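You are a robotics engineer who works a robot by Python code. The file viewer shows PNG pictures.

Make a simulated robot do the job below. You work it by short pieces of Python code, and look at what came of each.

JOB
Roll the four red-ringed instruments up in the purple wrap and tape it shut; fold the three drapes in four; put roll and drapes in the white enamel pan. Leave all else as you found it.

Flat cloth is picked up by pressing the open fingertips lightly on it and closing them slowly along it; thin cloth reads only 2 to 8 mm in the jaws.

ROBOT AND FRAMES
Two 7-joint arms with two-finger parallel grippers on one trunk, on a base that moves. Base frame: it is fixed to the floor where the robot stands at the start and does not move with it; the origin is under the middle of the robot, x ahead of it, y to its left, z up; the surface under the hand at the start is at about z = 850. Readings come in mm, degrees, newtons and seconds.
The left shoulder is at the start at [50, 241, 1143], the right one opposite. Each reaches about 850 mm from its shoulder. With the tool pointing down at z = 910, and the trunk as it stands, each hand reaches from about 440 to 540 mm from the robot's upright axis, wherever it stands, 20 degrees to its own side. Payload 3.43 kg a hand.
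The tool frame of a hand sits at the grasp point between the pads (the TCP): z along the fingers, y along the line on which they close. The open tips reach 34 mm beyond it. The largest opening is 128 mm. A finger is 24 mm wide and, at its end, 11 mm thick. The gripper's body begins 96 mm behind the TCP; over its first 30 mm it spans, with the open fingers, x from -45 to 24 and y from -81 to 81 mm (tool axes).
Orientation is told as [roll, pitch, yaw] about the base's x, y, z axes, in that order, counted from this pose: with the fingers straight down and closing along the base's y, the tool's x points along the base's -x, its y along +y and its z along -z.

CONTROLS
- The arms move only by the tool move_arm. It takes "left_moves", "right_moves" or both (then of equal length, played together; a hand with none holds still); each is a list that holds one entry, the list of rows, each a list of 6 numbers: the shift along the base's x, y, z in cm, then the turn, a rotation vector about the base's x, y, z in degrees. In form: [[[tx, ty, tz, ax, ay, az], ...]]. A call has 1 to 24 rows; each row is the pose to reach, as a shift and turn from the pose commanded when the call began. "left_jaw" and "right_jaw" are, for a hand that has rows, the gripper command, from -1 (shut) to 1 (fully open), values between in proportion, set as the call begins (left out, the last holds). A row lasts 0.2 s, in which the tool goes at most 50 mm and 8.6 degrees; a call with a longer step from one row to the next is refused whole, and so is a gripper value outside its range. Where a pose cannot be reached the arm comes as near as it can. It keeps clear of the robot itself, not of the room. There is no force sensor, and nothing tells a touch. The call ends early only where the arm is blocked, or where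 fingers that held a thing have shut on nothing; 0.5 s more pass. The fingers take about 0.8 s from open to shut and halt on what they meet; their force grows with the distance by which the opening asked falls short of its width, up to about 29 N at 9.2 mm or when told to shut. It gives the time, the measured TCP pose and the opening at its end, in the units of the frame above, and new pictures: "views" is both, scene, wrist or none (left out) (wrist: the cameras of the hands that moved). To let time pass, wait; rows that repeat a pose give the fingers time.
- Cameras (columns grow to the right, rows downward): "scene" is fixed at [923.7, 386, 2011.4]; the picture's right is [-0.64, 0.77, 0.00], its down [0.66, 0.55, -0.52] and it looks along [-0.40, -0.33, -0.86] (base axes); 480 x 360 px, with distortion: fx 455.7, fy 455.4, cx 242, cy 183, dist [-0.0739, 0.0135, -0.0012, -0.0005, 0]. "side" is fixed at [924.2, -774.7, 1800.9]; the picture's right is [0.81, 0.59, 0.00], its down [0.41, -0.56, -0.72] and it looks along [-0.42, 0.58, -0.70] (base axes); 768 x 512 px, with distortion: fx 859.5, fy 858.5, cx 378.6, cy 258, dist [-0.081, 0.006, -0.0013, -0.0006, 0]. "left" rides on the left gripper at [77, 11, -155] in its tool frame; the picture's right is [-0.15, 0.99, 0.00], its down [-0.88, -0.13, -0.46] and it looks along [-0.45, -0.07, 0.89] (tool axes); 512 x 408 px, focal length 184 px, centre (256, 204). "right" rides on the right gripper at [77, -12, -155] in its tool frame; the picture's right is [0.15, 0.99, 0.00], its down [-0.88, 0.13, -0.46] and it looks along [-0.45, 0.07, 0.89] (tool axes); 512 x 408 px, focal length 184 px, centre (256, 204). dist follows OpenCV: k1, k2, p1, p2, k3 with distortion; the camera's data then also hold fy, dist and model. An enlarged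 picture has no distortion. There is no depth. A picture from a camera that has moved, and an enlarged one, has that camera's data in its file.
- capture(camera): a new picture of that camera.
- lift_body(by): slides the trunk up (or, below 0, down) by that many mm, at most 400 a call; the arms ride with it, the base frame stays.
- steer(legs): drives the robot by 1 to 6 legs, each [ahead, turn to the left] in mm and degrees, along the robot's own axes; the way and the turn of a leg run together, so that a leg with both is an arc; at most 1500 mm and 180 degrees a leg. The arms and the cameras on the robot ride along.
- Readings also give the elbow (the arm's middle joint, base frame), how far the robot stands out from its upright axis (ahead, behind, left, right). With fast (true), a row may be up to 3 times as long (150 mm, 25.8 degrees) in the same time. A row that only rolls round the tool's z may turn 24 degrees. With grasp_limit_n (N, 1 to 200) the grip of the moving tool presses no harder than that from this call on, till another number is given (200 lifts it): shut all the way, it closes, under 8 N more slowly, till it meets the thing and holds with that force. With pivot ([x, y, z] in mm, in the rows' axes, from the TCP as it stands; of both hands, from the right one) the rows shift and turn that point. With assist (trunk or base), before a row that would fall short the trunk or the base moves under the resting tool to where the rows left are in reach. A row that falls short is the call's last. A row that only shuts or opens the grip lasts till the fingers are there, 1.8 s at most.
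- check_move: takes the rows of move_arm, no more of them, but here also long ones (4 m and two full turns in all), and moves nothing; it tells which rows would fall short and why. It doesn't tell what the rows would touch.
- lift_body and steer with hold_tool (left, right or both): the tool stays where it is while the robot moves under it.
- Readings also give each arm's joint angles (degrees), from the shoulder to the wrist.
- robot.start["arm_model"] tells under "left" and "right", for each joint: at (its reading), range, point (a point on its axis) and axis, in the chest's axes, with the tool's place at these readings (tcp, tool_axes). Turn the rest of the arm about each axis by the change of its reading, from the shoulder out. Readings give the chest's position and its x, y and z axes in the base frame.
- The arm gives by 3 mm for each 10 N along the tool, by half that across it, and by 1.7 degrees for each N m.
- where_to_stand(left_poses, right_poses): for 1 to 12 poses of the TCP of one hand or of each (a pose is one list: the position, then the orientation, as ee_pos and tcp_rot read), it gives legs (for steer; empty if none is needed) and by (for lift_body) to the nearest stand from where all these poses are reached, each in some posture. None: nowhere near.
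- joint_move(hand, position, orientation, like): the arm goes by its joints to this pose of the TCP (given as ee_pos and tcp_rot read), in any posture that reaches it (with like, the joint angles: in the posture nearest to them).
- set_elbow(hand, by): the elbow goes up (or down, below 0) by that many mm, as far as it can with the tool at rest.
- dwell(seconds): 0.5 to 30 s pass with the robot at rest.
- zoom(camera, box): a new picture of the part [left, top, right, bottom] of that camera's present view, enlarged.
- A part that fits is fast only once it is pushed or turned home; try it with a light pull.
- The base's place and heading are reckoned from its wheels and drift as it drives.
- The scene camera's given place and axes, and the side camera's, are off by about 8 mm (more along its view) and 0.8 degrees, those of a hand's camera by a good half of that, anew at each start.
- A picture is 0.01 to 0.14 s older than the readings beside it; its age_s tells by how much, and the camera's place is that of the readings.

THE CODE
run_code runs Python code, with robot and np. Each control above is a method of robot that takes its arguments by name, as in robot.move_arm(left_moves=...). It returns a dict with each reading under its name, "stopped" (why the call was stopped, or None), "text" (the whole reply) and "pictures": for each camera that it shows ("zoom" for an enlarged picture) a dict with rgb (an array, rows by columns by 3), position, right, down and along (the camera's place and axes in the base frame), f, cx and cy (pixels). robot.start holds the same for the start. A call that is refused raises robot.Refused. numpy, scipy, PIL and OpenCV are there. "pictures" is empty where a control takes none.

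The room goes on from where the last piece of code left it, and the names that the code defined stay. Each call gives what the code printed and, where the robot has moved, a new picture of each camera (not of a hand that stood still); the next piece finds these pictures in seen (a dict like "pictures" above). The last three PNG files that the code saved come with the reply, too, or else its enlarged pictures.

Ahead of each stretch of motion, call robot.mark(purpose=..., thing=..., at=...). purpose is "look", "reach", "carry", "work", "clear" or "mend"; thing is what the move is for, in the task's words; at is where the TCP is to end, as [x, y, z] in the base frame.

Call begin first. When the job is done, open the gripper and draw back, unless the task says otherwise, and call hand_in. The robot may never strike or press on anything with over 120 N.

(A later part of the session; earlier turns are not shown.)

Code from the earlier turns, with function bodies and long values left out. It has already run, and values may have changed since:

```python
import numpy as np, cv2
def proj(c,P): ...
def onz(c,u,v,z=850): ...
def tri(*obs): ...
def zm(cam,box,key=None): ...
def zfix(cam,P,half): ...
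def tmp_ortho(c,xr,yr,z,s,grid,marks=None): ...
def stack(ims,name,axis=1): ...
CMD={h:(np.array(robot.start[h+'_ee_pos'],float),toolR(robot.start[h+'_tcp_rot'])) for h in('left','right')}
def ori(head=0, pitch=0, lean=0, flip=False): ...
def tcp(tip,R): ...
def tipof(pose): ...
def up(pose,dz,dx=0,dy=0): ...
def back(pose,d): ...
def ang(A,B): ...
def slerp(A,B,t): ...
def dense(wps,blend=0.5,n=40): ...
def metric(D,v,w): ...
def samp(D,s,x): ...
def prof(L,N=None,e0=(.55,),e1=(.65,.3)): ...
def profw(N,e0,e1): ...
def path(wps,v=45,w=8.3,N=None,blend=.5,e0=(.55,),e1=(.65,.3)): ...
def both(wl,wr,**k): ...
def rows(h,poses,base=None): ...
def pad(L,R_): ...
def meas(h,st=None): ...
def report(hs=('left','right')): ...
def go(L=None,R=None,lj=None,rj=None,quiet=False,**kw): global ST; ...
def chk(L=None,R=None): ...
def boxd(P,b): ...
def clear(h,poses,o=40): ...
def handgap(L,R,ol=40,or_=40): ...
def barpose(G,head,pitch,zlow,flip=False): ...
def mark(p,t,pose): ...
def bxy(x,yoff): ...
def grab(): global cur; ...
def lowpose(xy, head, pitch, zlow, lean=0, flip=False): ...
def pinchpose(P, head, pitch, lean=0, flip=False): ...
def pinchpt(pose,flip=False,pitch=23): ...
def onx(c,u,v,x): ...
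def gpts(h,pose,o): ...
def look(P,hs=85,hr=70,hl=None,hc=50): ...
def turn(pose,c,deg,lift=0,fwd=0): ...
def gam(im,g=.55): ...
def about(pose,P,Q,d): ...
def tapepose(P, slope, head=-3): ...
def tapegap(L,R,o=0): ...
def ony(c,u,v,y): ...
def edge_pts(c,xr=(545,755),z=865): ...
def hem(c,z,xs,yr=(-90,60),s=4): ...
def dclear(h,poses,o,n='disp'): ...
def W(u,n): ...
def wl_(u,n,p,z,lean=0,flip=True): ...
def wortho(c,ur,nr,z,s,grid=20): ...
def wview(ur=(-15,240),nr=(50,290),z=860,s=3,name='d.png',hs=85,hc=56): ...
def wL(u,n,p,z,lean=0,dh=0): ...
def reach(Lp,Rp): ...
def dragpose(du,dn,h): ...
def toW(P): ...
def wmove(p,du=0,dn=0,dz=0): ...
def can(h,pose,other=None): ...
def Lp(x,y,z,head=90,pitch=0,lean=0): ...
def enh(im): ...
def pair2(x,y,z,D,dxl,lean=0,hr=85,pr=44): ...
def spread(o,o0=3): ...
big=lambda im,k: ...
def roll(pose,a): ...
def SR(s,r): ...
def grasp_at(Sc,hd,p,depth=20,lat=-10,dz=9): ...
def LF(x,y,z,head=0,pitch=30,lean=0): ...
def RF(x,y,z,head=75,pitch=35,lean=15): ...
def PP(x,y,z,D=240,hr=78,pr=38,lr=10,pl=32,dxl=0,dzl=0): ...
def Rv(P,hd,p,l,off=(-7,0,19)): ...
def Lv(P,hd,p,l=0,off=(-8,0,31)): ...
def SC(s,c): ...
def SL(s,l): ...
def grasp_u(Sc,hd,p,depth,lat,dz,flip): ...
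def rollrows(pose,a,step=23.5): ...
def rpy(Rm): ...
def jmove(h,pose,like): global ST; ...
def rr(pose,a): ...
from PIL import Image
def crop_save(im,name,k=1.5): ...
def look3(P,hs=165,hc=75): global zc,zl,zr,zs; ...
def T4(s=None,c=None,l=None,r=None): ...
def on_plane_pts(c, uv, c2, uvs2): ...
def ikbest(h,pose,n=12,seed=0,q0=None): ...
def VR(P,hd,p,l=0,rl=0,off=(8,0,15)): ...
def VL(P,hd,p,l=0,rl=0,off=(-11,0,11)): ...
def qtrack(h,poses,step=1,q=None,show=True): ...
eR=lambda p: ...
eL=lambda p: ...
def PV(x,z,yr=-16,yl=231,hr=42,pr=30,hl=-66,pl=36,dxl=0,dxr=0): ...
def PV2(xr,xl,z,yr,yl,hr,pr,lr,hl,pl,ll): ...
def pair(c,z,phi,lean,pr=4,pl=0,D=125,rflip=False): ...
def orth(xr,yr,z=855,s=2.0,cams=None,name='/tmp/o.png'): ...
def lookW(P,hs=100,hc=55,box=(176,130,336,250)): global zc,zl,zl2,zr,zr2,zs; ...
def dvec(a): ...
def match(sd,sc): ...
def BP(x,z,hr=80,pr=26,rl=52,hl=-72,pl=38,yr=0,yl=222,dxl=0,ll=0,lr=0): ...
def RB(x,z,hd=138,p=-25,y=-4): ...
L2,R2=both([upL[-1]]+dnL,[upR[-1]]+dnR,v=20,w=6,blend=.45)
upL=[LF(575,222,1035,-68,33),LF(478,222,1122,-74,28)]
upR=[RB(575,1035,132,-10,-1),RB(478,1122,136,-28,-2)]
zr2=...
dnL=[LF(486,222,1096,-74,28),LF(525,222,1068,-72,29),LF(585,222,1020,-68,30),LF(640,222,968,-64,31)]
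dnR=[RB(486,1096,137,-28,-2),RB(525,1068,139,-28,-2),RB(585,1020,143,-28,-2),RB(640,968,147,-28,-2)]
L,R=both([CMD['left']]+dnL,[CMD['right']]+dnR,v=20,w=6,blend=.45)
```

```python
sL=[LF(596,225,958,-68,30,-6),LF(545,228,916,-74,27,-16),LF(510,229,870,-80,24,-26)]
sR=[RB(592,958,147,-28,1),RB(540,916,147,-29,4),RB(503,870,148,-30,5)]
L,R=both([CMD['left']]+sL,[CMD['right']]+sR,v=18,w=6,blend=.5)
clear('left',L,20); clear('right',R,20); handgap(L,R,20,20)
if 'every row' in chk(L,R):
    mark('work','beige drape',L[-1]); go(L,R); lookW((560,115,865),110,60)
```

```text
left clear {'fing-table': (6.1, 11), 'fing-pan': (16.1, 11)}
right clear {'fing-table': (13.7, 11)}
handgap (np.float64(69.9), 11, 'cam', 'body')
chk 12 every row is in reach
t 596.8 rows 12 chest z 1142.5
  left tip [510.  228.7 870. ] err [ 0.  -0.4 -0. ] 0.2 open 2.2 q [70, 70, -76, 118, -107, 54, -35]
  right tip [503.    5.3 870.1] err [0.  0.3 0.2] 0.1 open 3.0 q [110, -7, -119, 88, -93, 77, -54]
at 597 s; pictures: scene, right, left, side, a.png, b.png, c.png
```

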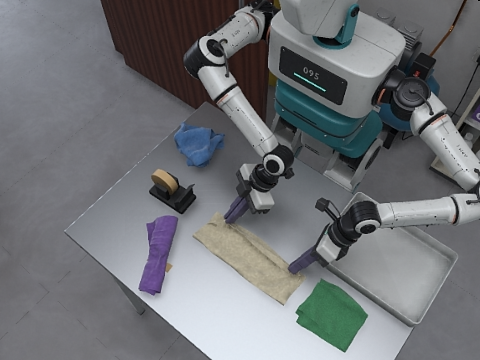

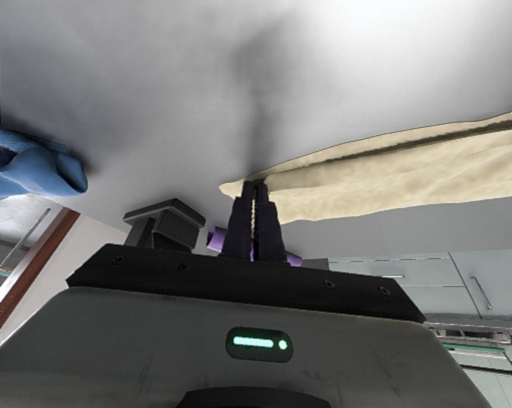

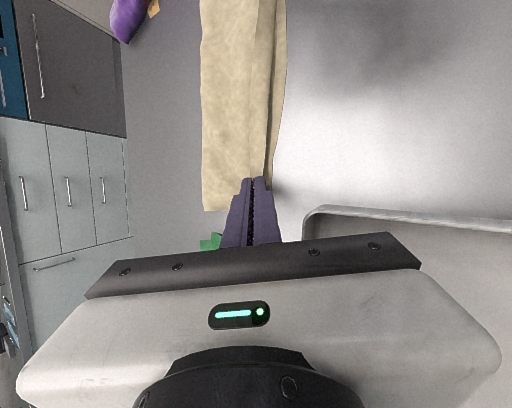

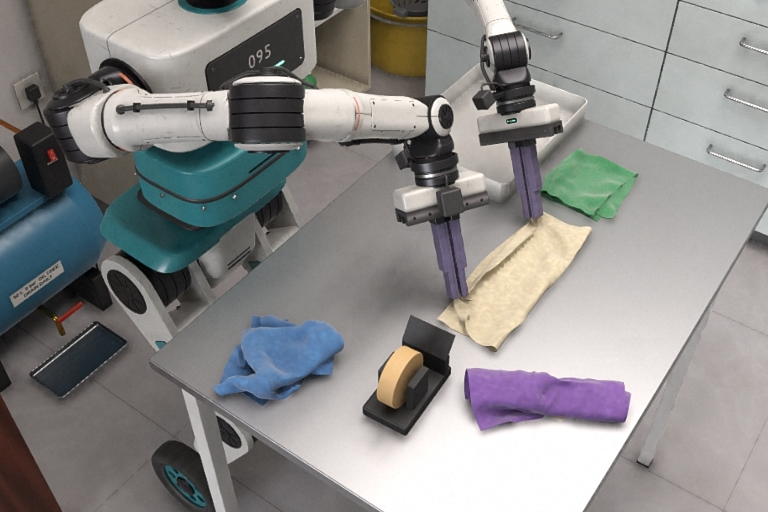

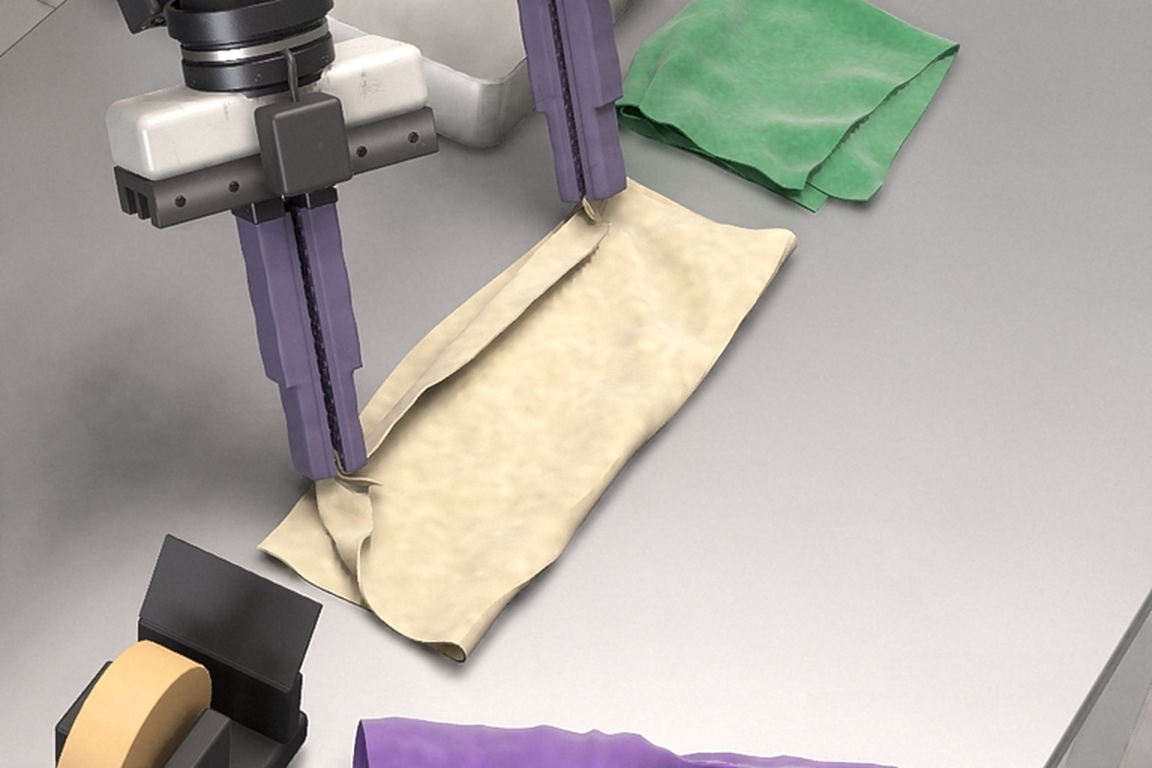

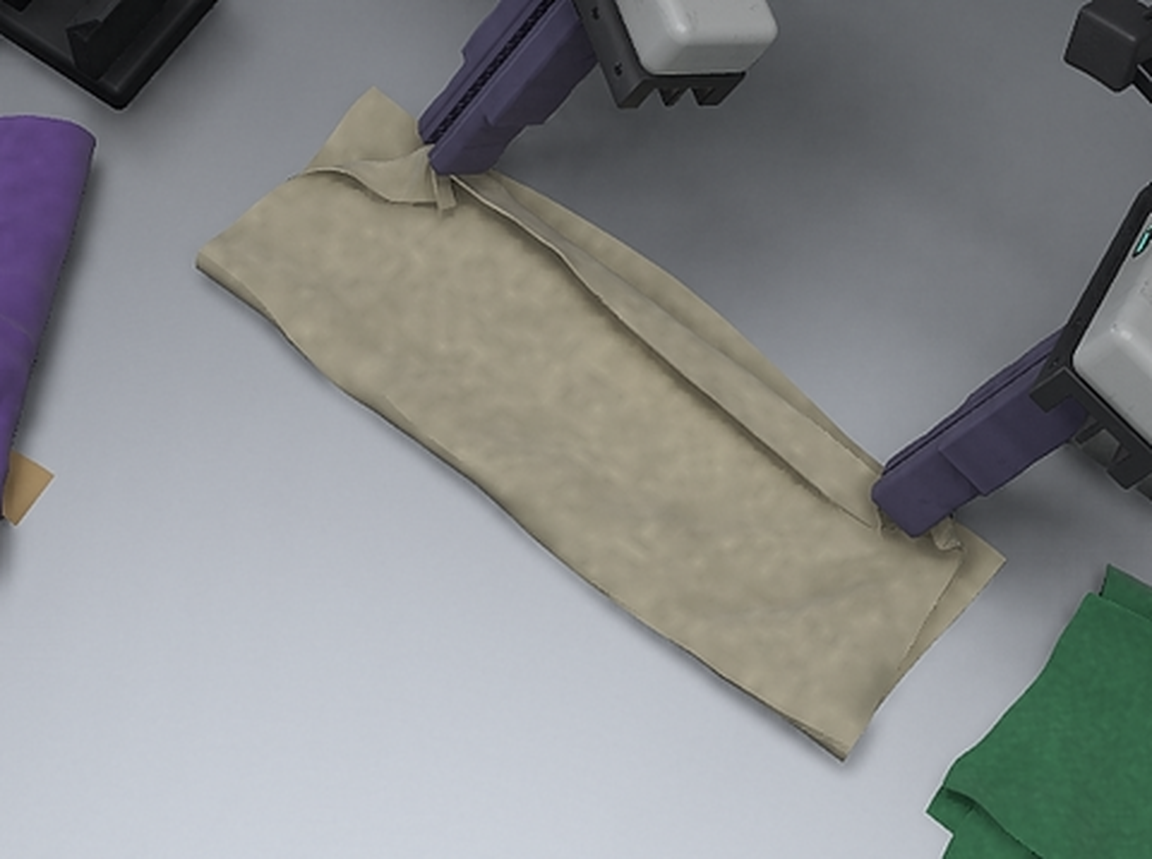

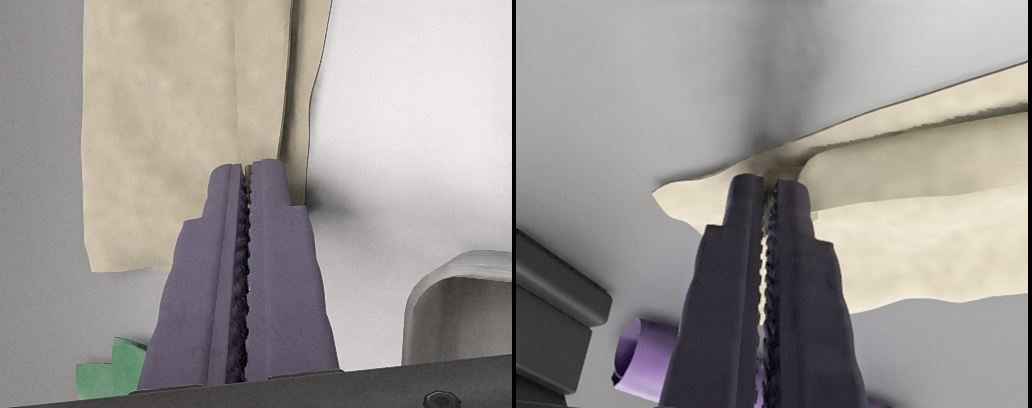

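```python
Lw=up(back(CMD['left'],30),4,-8,4); Rw=up(back(CMD['right'],30),4,-6,-8)
L=[CMD['left']]+path([CMD['left'],Lw],N=3); R=[CMD['right']]+path([CMD['right'],Rw],N=3)
clear('left',L,18); clear('right',R,18)
mark('clear','beige drape',Lw); go(L,R,lj=18,rj=18); lookW((560,115,865),110,60); orth((460,650),(-60,300),z=856,s=2.1)
```

```text
left clear {'fing-table': (6.5, 0), 'fing-pan': (12.4, 3)}
right clear {'fing-table': (13.7, 0)}
t 598.5 rows 4 chest z 1142.5
  left tip [488.1 242.9 898.7] err [ 0.1 -0.1  0.1] 0.2 open 18.5 q [72, 76, -74, 123, -103, 57, -37]
  right tip [484.6   4.9 900.2] err [ 0.3 -0.2  0.3] 0.2 open 18.1 q [114, -5, -116, 92, -91, 80, -53]
at 598 s; pictures: scene, right, left, side, b.png, c.png, o.png
```

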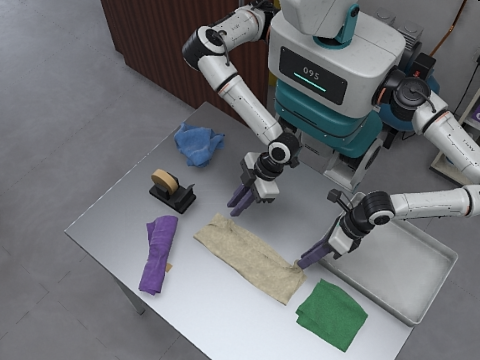

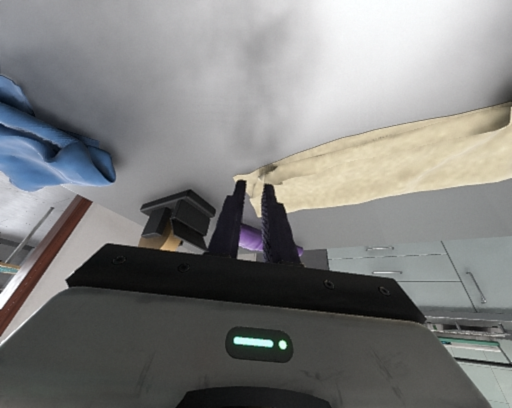

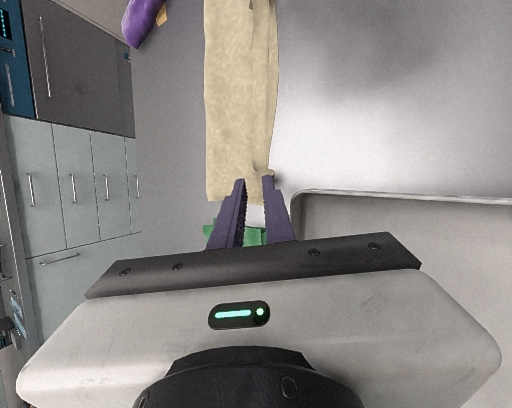

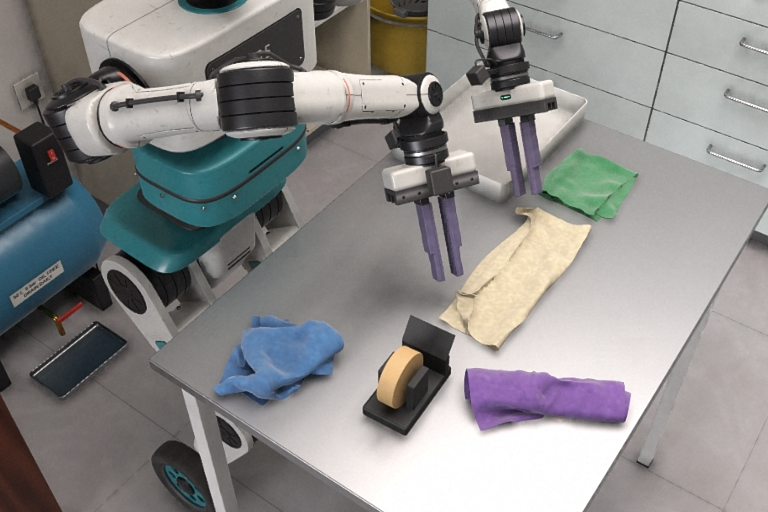

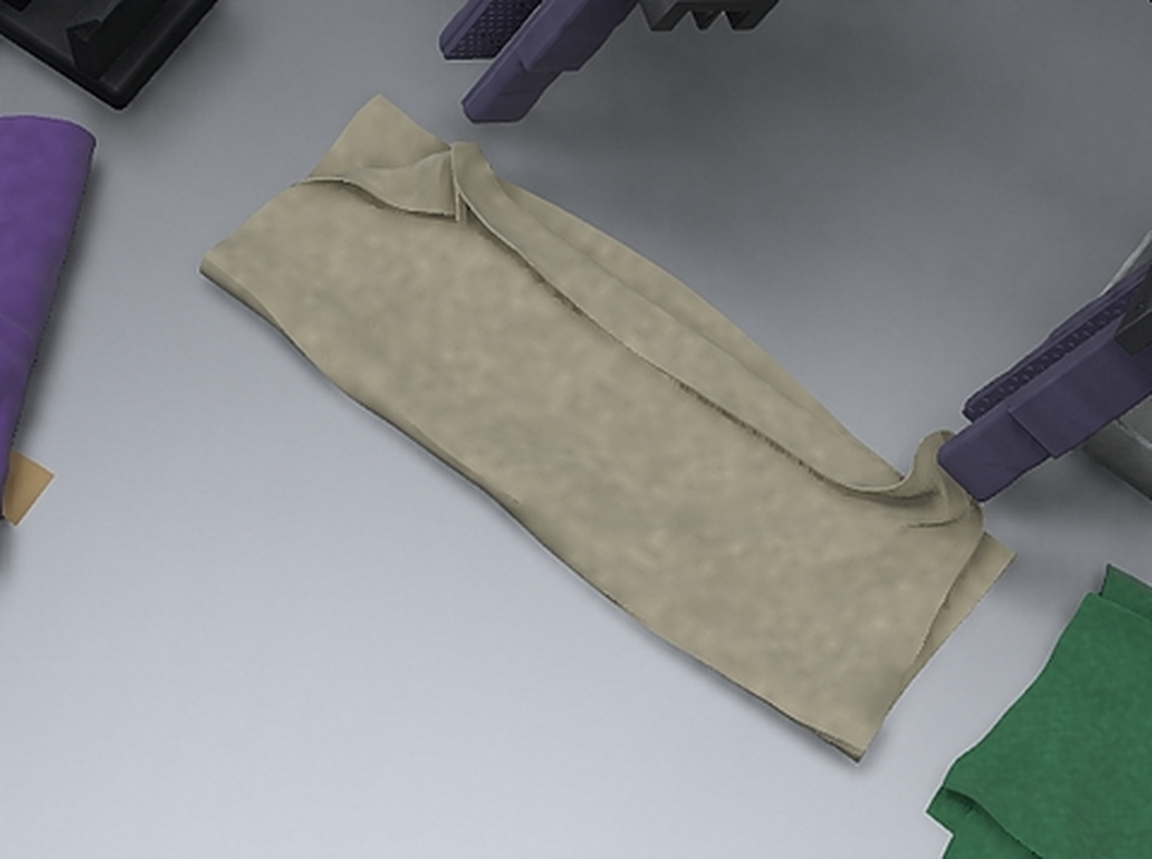

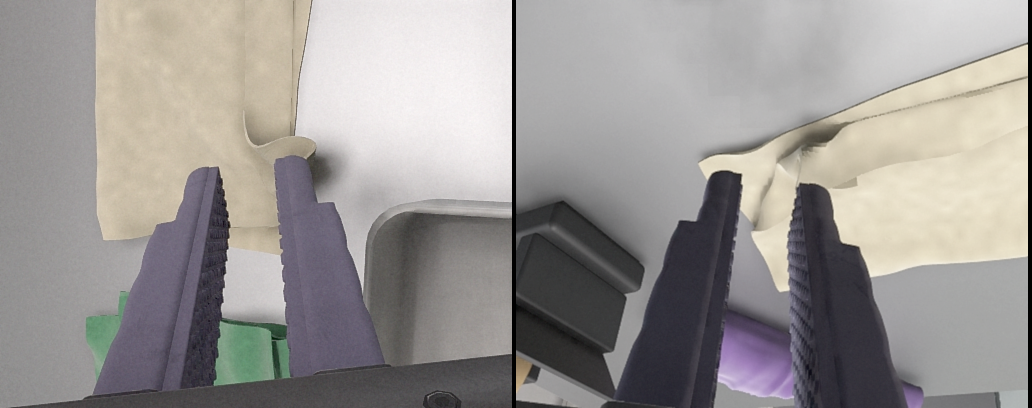

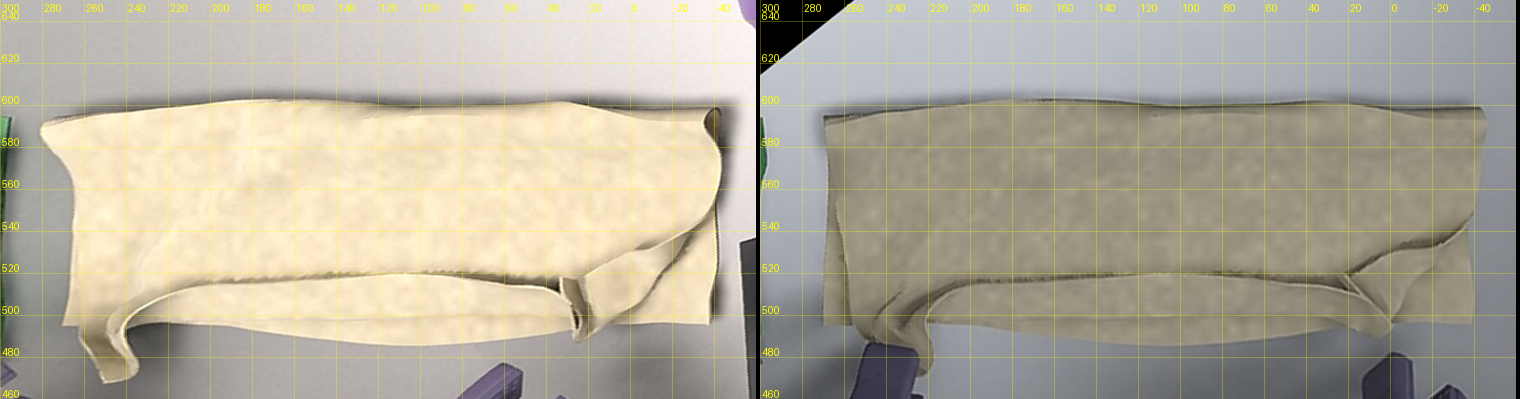

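```python
z1=zfix('side',(510,15,862),34); z2=zfix('scene',(510,15,862),22); z3=zfix('side',(500,225,862),34); z4=zfix('scene',(500,225,862),22)
rs=lambda im:np.array(Image.fromarray(im).resize((686,512)))
stack([z1['rgb'],rs(z2['rgb'])],'/tmp/a.png'); stack([z3['rgb'],rs(z4['rgb'])],'/tmp/b.png')
zl2=zm('left',[200,0,330,200]); crop_save(zl2['rgb'],'/tmp/c.png',1.8)
```

```text
at 598 s; pictures: a.png, b.png, c.png
```

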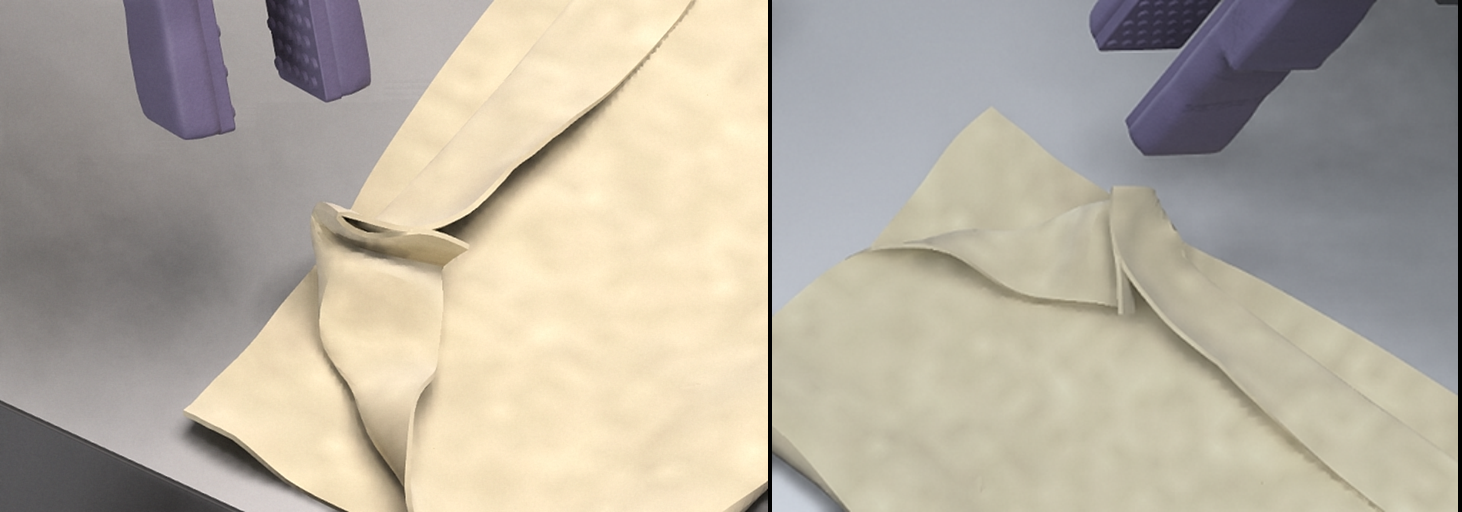

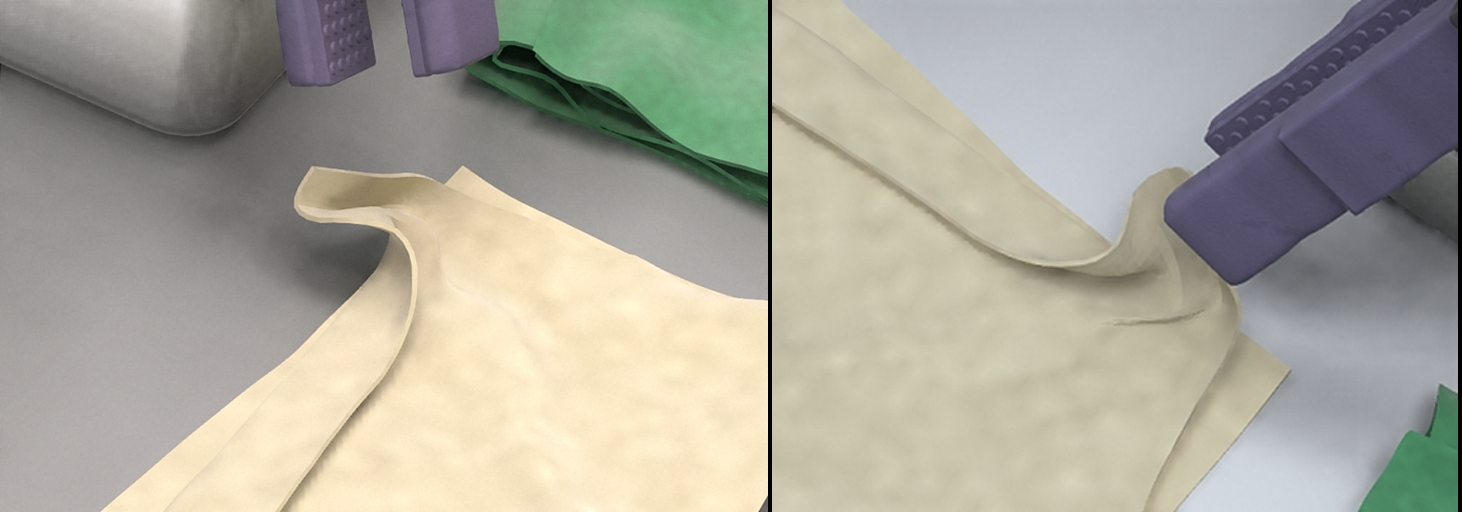

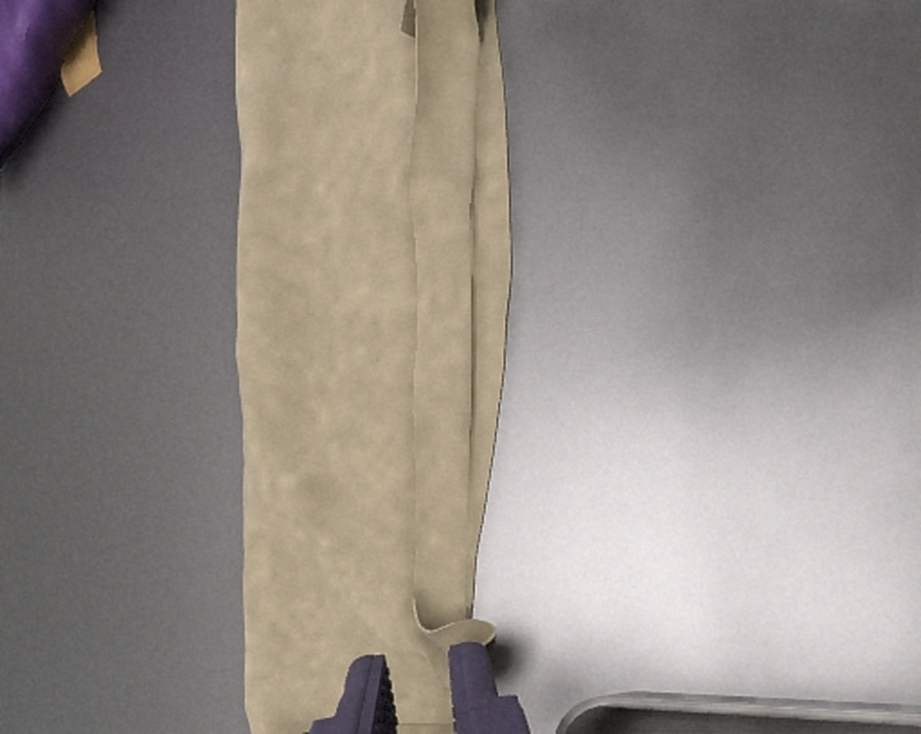

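```python
k=np.array([480/686,358/512])
def M(za,zb,pa,pbs):
    r=on_plane_pts(za,pa,zb,(np.array(pbs,float)-[772,0])*k); print(pa,r[0],round(r[1],1),(r[2]/k+[772,0]).round())
def TT(za,zb,pa,pb): print(pa,pb,tri((za,*pa),(zb,*((np.array(pb,float)-[772,0])*k))))
TT(z1,z2,(469,247),(1122,315)); TT(z1,z2,(469,247),(1135,313)); TT(z1,z2,(443,265),(1117,305)); TT(z1,z2,(443,265),(1122,315)); TT(z1,z2,(325,203),(1113,187)); TT(z1,z2,(184,411),(992,107))
for p in [(450,237),(430,231),(400,229),(370,220),(345,210)]: M(z1,z2,p,[(1122,315),(1120,280),(1113,240),(1112,187)])
for p in [(440,226),(470,210),(520,165),(600,100)]: M(z1,z2,p,[(1125,265),(1160,320),(1215,365),(1290,440),(1380,508)])
print('left corner')
for p in [(312,167),(296,205),(330,212),(380,210),(405,235),(416,270),(400,350)]: M(z3,z4,p,[(1190,170),(1170,168),(1140,190),(1128,225),(1112,250),(1070,263),(1030,262),(960,228)])
print(tri((z3,312,167),(zl2,470/1.8,645/1.8)),tri((z3,296,205),(zl2,495/1.8,632/1.8)))
```

```text
(469, 247) (1122, 315) (array([522.1,  25.2, 864.6]), array([0.1, 0.1]))
(469, 247) (1135, 313) (array([520.2,  27. , 862.9]), array([1.1, 1.1]))
(443, 265) (1117, 305) (array([519.1,  21.3, 860.6]), array([0.2, 0.2]))
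(443, 265) (1122, 315) (array([518.8,  23.1, 858.4]), array([0.9, 0.9]))
(325, 203) (1113, 187) (array([500.6,   6.4, 878.8]), array([1.6, 1.6]))
(184, 411) (992, 107) (array([495.7, -38. , 855.9]), array([0.2, 0.2]))
(450, 237) [519.1  22.6 867.8] 0.0 [1121.  295.]
(430, 231) [516.1  19.5 870.4] 0.0 [1119.  273.]
(400, 229) [511.9  14.7 872.6] 0.0 [1114.  246.]
(370, 220) [507.3  10.6 875.8] 0.0 [1112.  216.]
(345, 210) [503.3   7.2 879. ] 0.0 [1112.  190.]
(440, 226) [514.9  25.9 865.7] 0.0 [1144.  293.]
(470, 210) [517.6  33.  865.9] 0.0 [1159.  317.]
(520, 165) [518.1  52.1 863.2] 0.0 [1221.  370.]
(600, 100) [521.7  78.  862.8] 0.0 [1297.  445.]
left corner
(312, 167) [478.2 227.3 876.8] 0.0 [1189.  170.]
(296, 205) [477.8 222.5 869. ] 0.2 [1169.  169.]
(330, 212) [486.9 220.9 872.5] 0.0 [1142.  189.]
(380, 210) [497.1 223.8 876.3] 0.2 [1129.  223.]
(405, 235) [504.  223.7 872.5] 0.0 [1109.  250.]
(416, 270) [509.9 218.5 869.2] 0.0 [1075.  262.]
(400, 350) [519.2 194.3 868.5] 0.0 [965. 230.]
(array([480.9, 226.5, 879.6]), array([2.3, 2.3])) (array([478.4, 223. , 869. ]), array([0.7, 0.7]))
at 598 s; pictures: none, as the robot has not moved
```

```python
tipF=np.array([522.1,25.2]); Rg=RF(*(tipF+dvec(42)*1.5+dvec(132)*(-0.5)),861,42,-3,0); Lg=LF(483,229,863,-15,14)
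L,R=both([CMD['left'],LF(480,236,905,-45,18,-8),up(Lg,26)],[CMD['right'],RF(505,12,915,100,-12),up(Rg,26)])
clear('left',L+[Lg],34); handgap(L+[Lg],R+[Rg],34,14); qtrack('right',R+[Rg],4)
if 'every row' in chk(L+[Lg],R+[Rg]):
    mark('mend','beige drape',Rg); go(L,R,lj=34,rj=14); lookW((520,115,865),110,60,box=(206,140,306,220))
```

```text
left clear {'fing-table': (9.8, 15), 'fing-pan': (7.1, 0)}
handgap (np.float64(19.1), 9, 'cam', 'cam')
   [114, -5, -115, 91, -90, 80, -50] 0.0 0.0 [334.0, -195.0, 1260.0]
   [112, -2, -113, 85, -84, 80, -28] 0.1 0.1 [339.0, -209.0, 1253.0]
   [109, -3, -112, 74, -77, 81, -8] 0.1 0.1 [344.0, -208.0, 1236.0]
   [104, -4, -111, 59, -69, 83, 9] 0.0 0.0 [351.0, -200.0, 1208.0]
   [100, -4, -112, 56, -68, 80, 14] 0.0 0.0 [354.0, -199.0, 1188.0]
chk 16 every row is in reach
t 602.0 rows 15 chest z 1143.1
  left tip [482.8 229.5 889.2] err [-0.2  0.5  0.2] 0.1 open 34.4 q [78, 55, -74, 113, -103, 88, 41]
  right tip [523.6  26.3 886.6] err [-0.1  0.4 -0.4] 0.2 open 14.1 q [102, -4, -110, 56, -67, 83, 14]
at 602 s; pictures: scene, right, left, side, a.png, b.png, c.png
```

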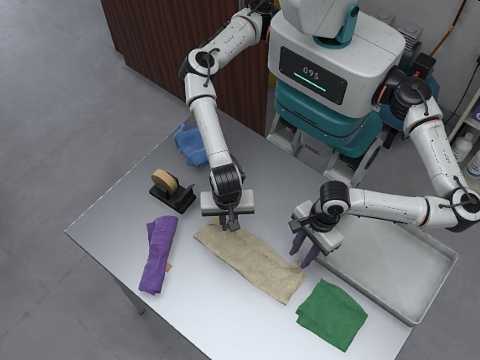

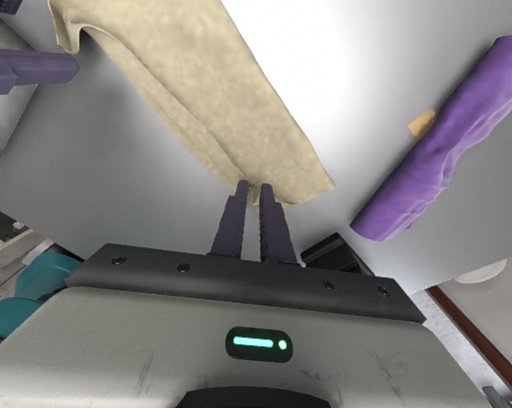

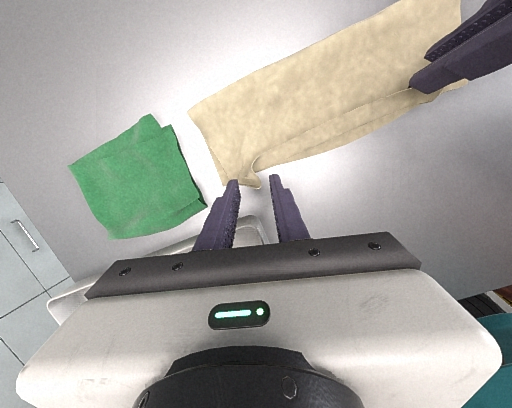

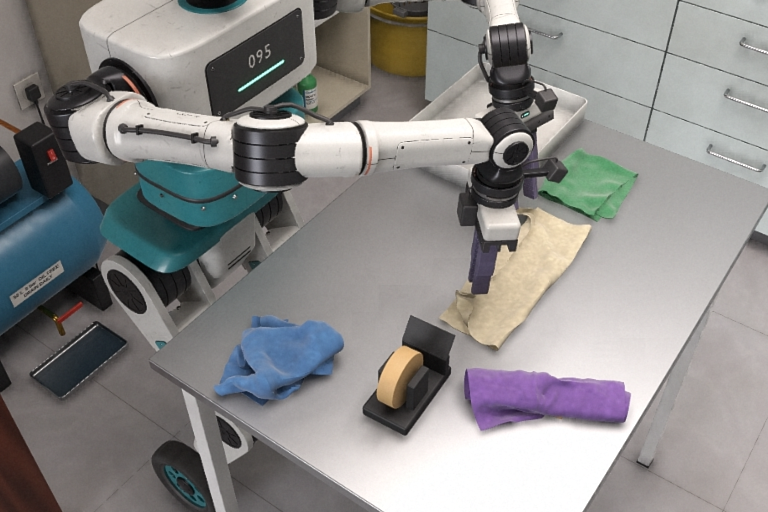

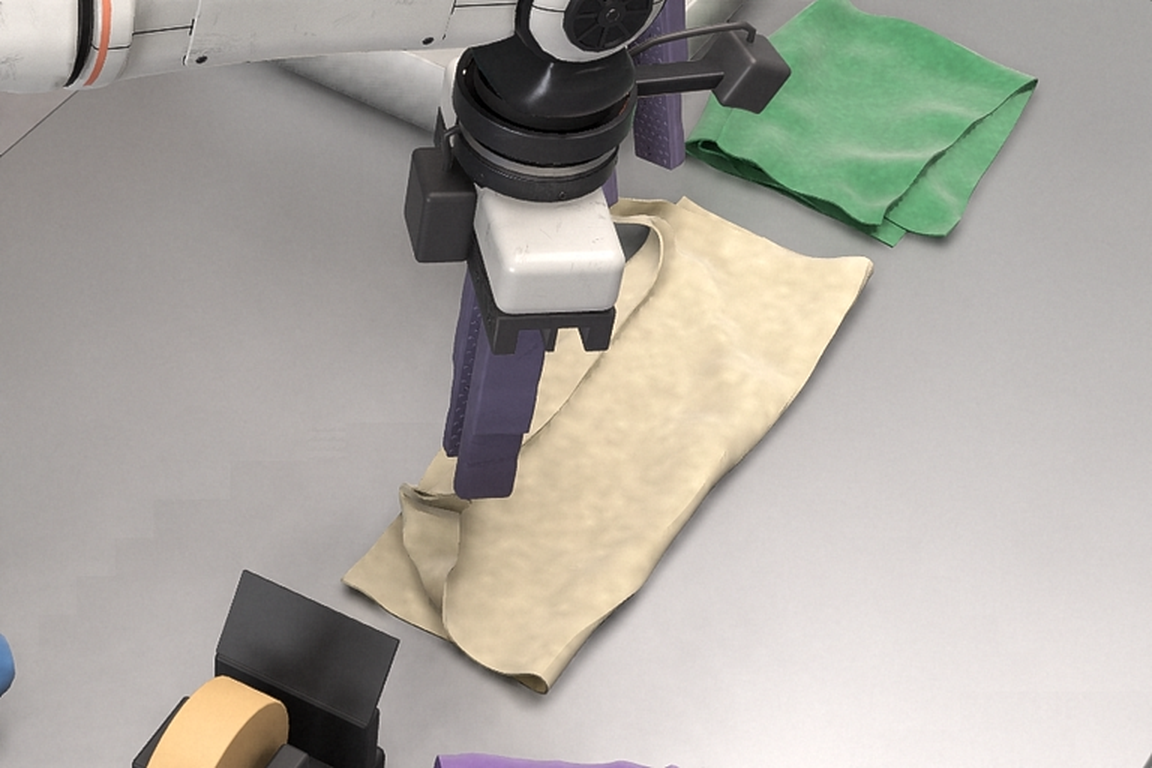

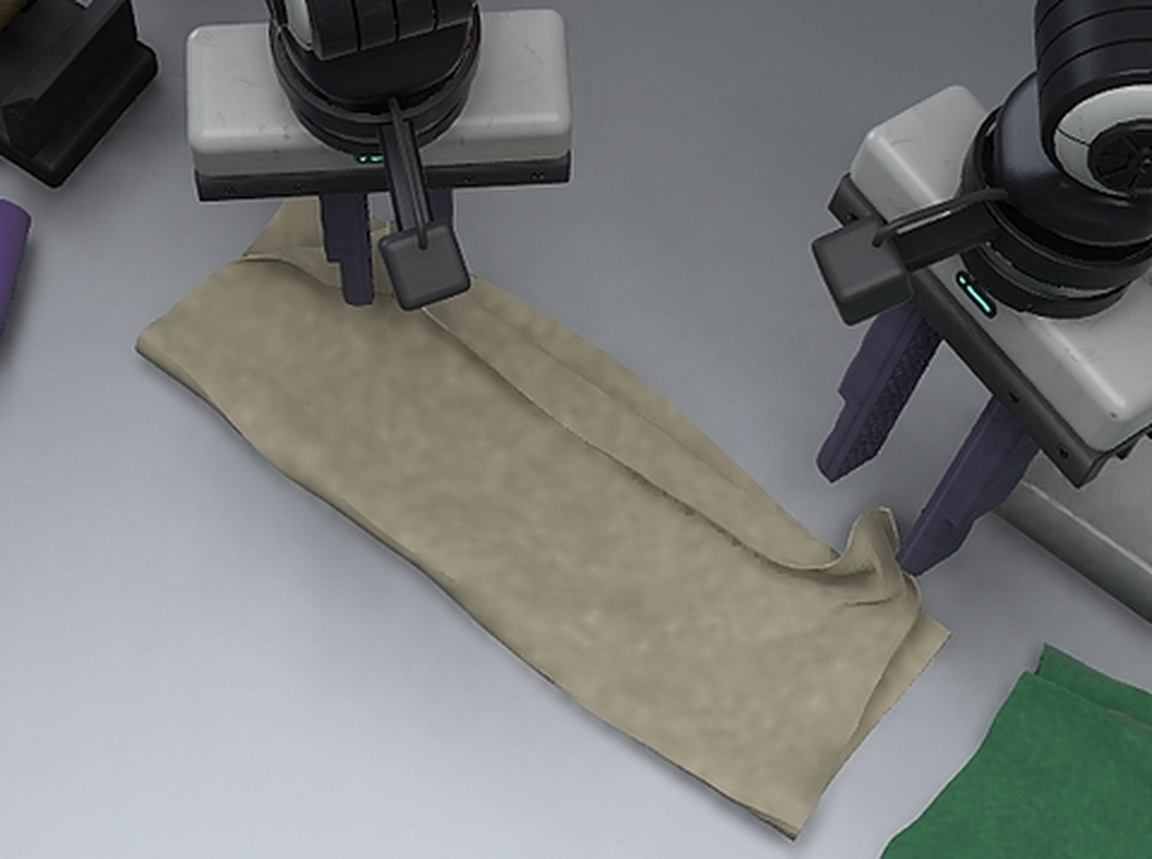

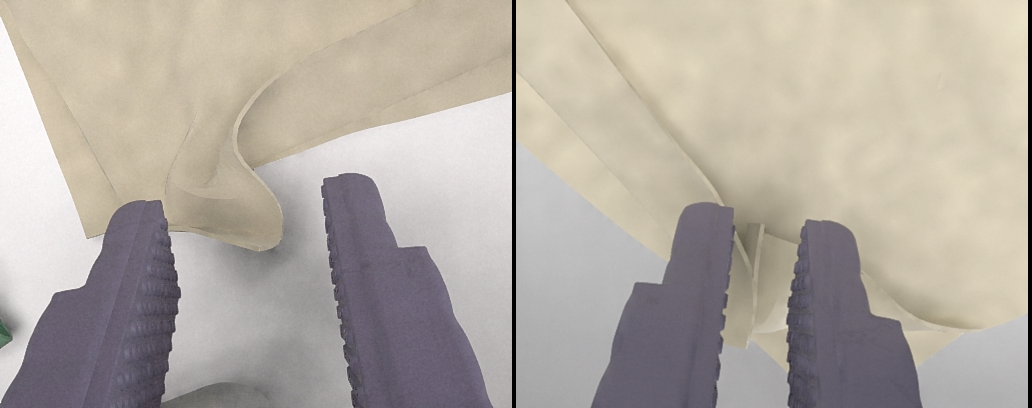

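```python
print(proj(zr2,[522.1,25.2,864.6]),proj(zr2,tipof(Rg)), onz(zr2,762-516,225,864.6), onz(zr2,750-516,224,861))
print(proj(zl2,[479,227,877]),onz(zl2,262,250,877),onz(zl2,283,222,870),onz(zl2,175,230,866))
Lg=LF(484,230,863,-15,14); Rg=RF(*(tipF+dvec(42)*1.0),861,42,-3,0)
L,R=both([CMD['left'],Lg],[CMD['right'],Rg],v=10)
mark('mend','beige drape',Rg); go(L,R); go(lj=0,rj=0,grasp_limit_n=12); lookW((520,115,865),110,60,box=(206,140,306,220))
```

```text
[[254.13204041 218.6445082 ]] [[257.21418873 207.29277917]] [519.5452995   25.17091932 864.6       ] [516.39485116  26.05519515 861.        ]
[[273.70504336 250.89357527]] [480.21771005 229.38517275 877.        ] [483.54072815 222.80047364 870.        ] [491.45801179 247.82283187 866.        ]
t 603.3 rows 5 chest z 1143.1
  left tip [484.3 230.4 862.6] err [ 0.3  0.4 -0.4] 0.0 open 34.4 q [75, 55, -75, 113, -106, 85, 41]
  right tip [522.7  25.5 860.8] err [-0.3 -0.4 -0.2] 0.1 open 14.1 q [100, -4, -112, 57, -68, 80, 14]
t 606.2 rows 1 chest z 1143.1
  left tip [484.3 230.2 862.8] err [ 0.2  0.2 -0.2] 0.1 open 1.9 q [75, 55, -75, 113, -106, 85, 41]
  right tip [522.8  25.5 860.9] err [-0.2 -0.4 -0.1] 0.2 open 2.6 q [100, -4, -112, 57, -68, 80, 14]
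at 606 s; pictures: scene, right, left, side, a.png, b.png, c.png
```

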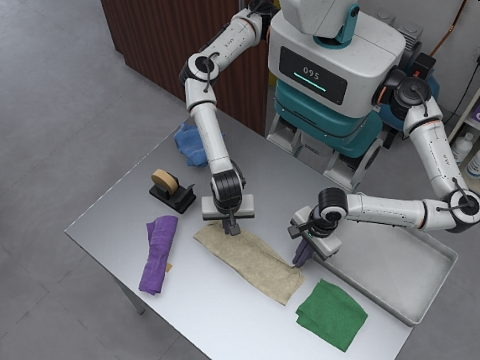

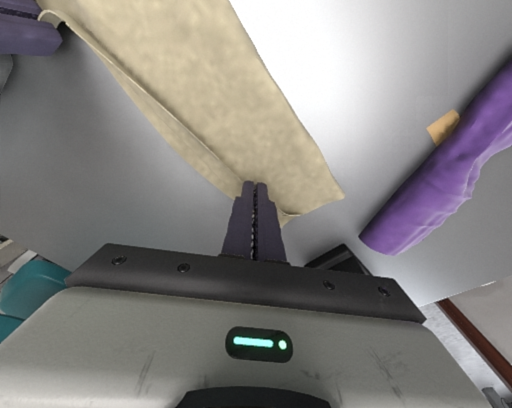

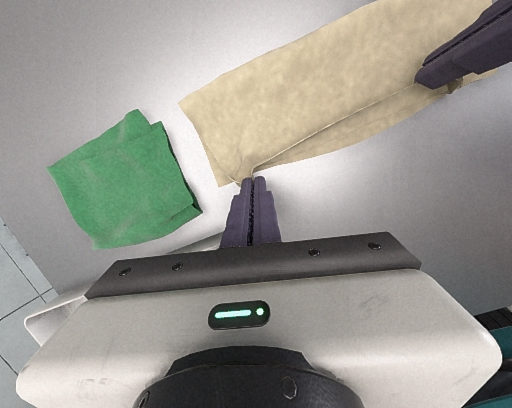

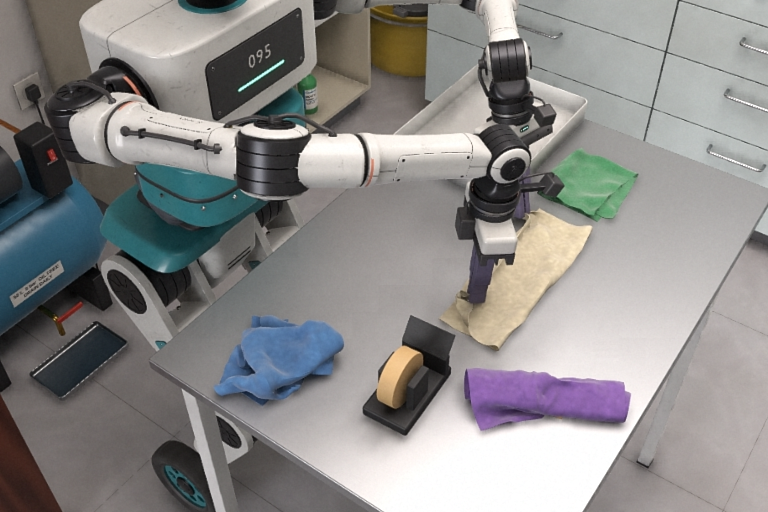

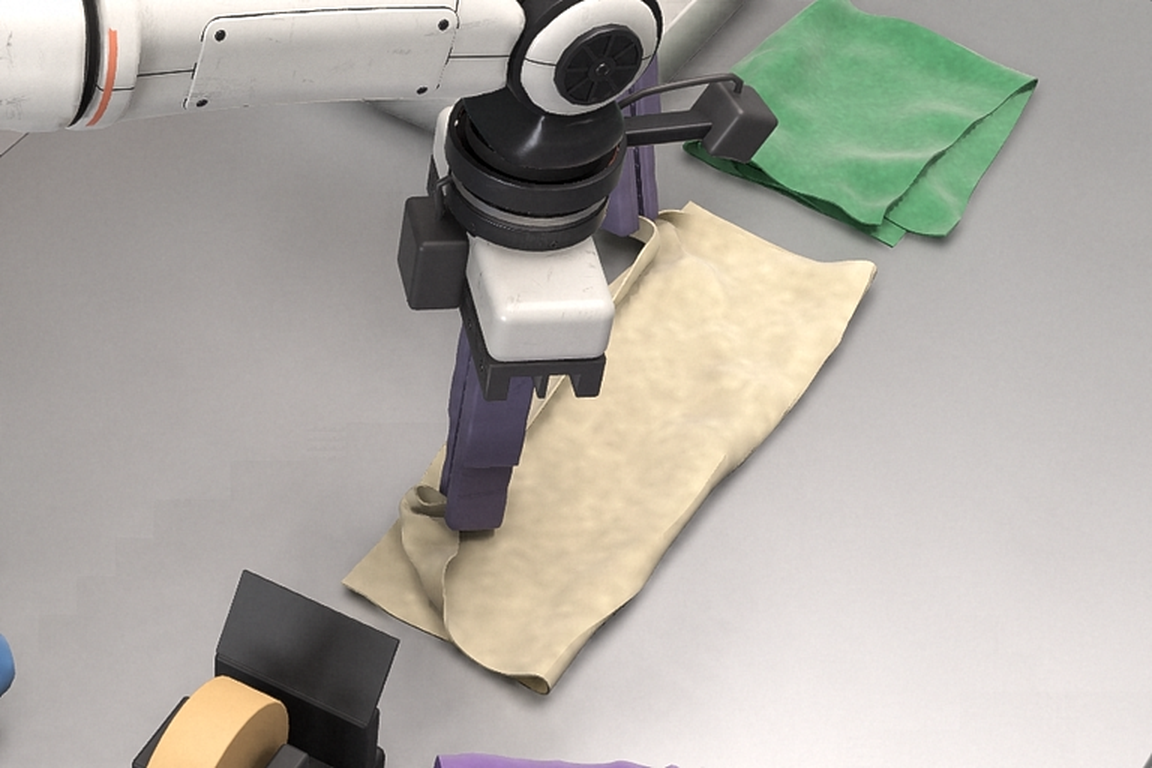

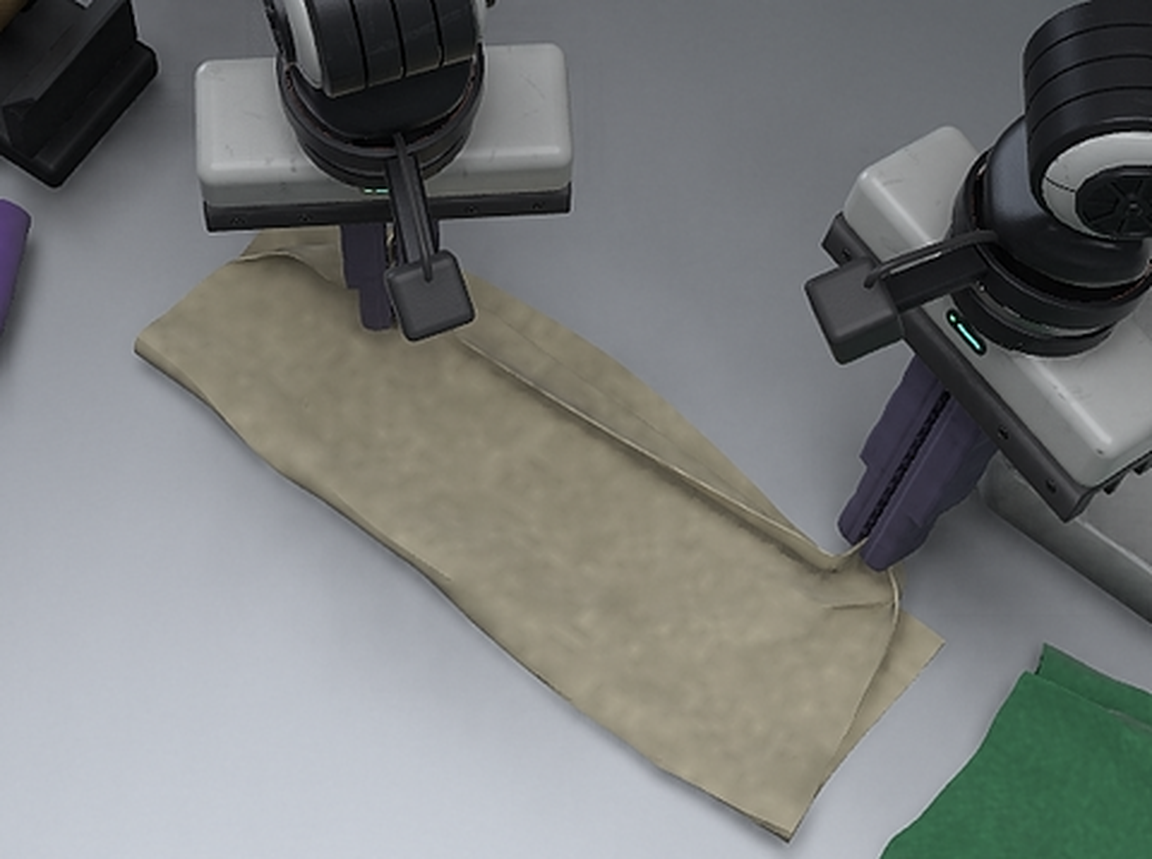

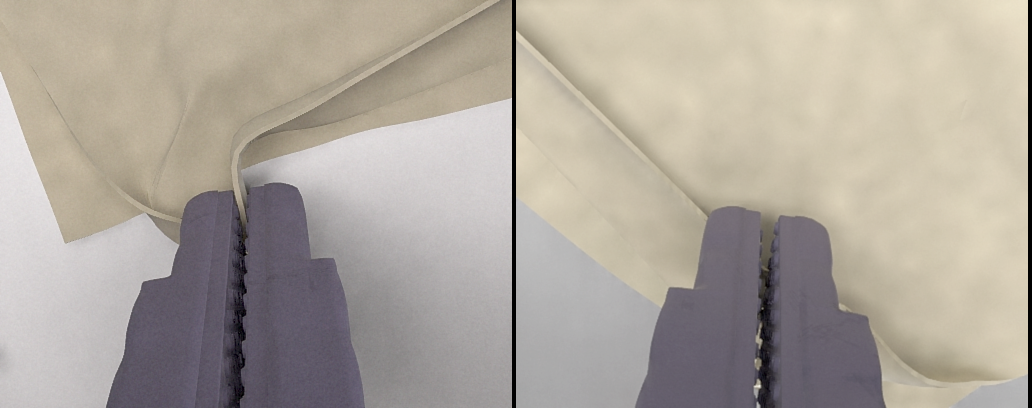

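```python
L,R=both([CMD['left'],LF(492,232,885,-25,16),LF(506,240,912,-40,20)],[CMD['right'],RF(518,26,885,42,4),RF(508,33,912,48,18)],v=12,w=6)
if 'every row' in chk(L,R):
    mark('mend','beige drape',R[-1]); go(L,R,lj=0,rj=0,grasp_limit_n=18); lookW((520,115,885),110,60,box=(176,110,336,230))
```

```text
chk 7 every row is in reach
t 608.1 rows 7 chest z 1142.2
  left tip [506.  240.2 911.7] err [ 0.1  0.3 -0.3] 0.3 open 1.9 q [79, 60, -72, 108, -95, 80, 7]
  right tip [507.9  32.9 912.6] err [-0.3 -0.1  0.6] 0.2 open 2.2 q [117, 6, -116, 97, -89, 60, 40]
at 608 s; pictures: scene, right, left, side, a.png, b.png, c.png
```

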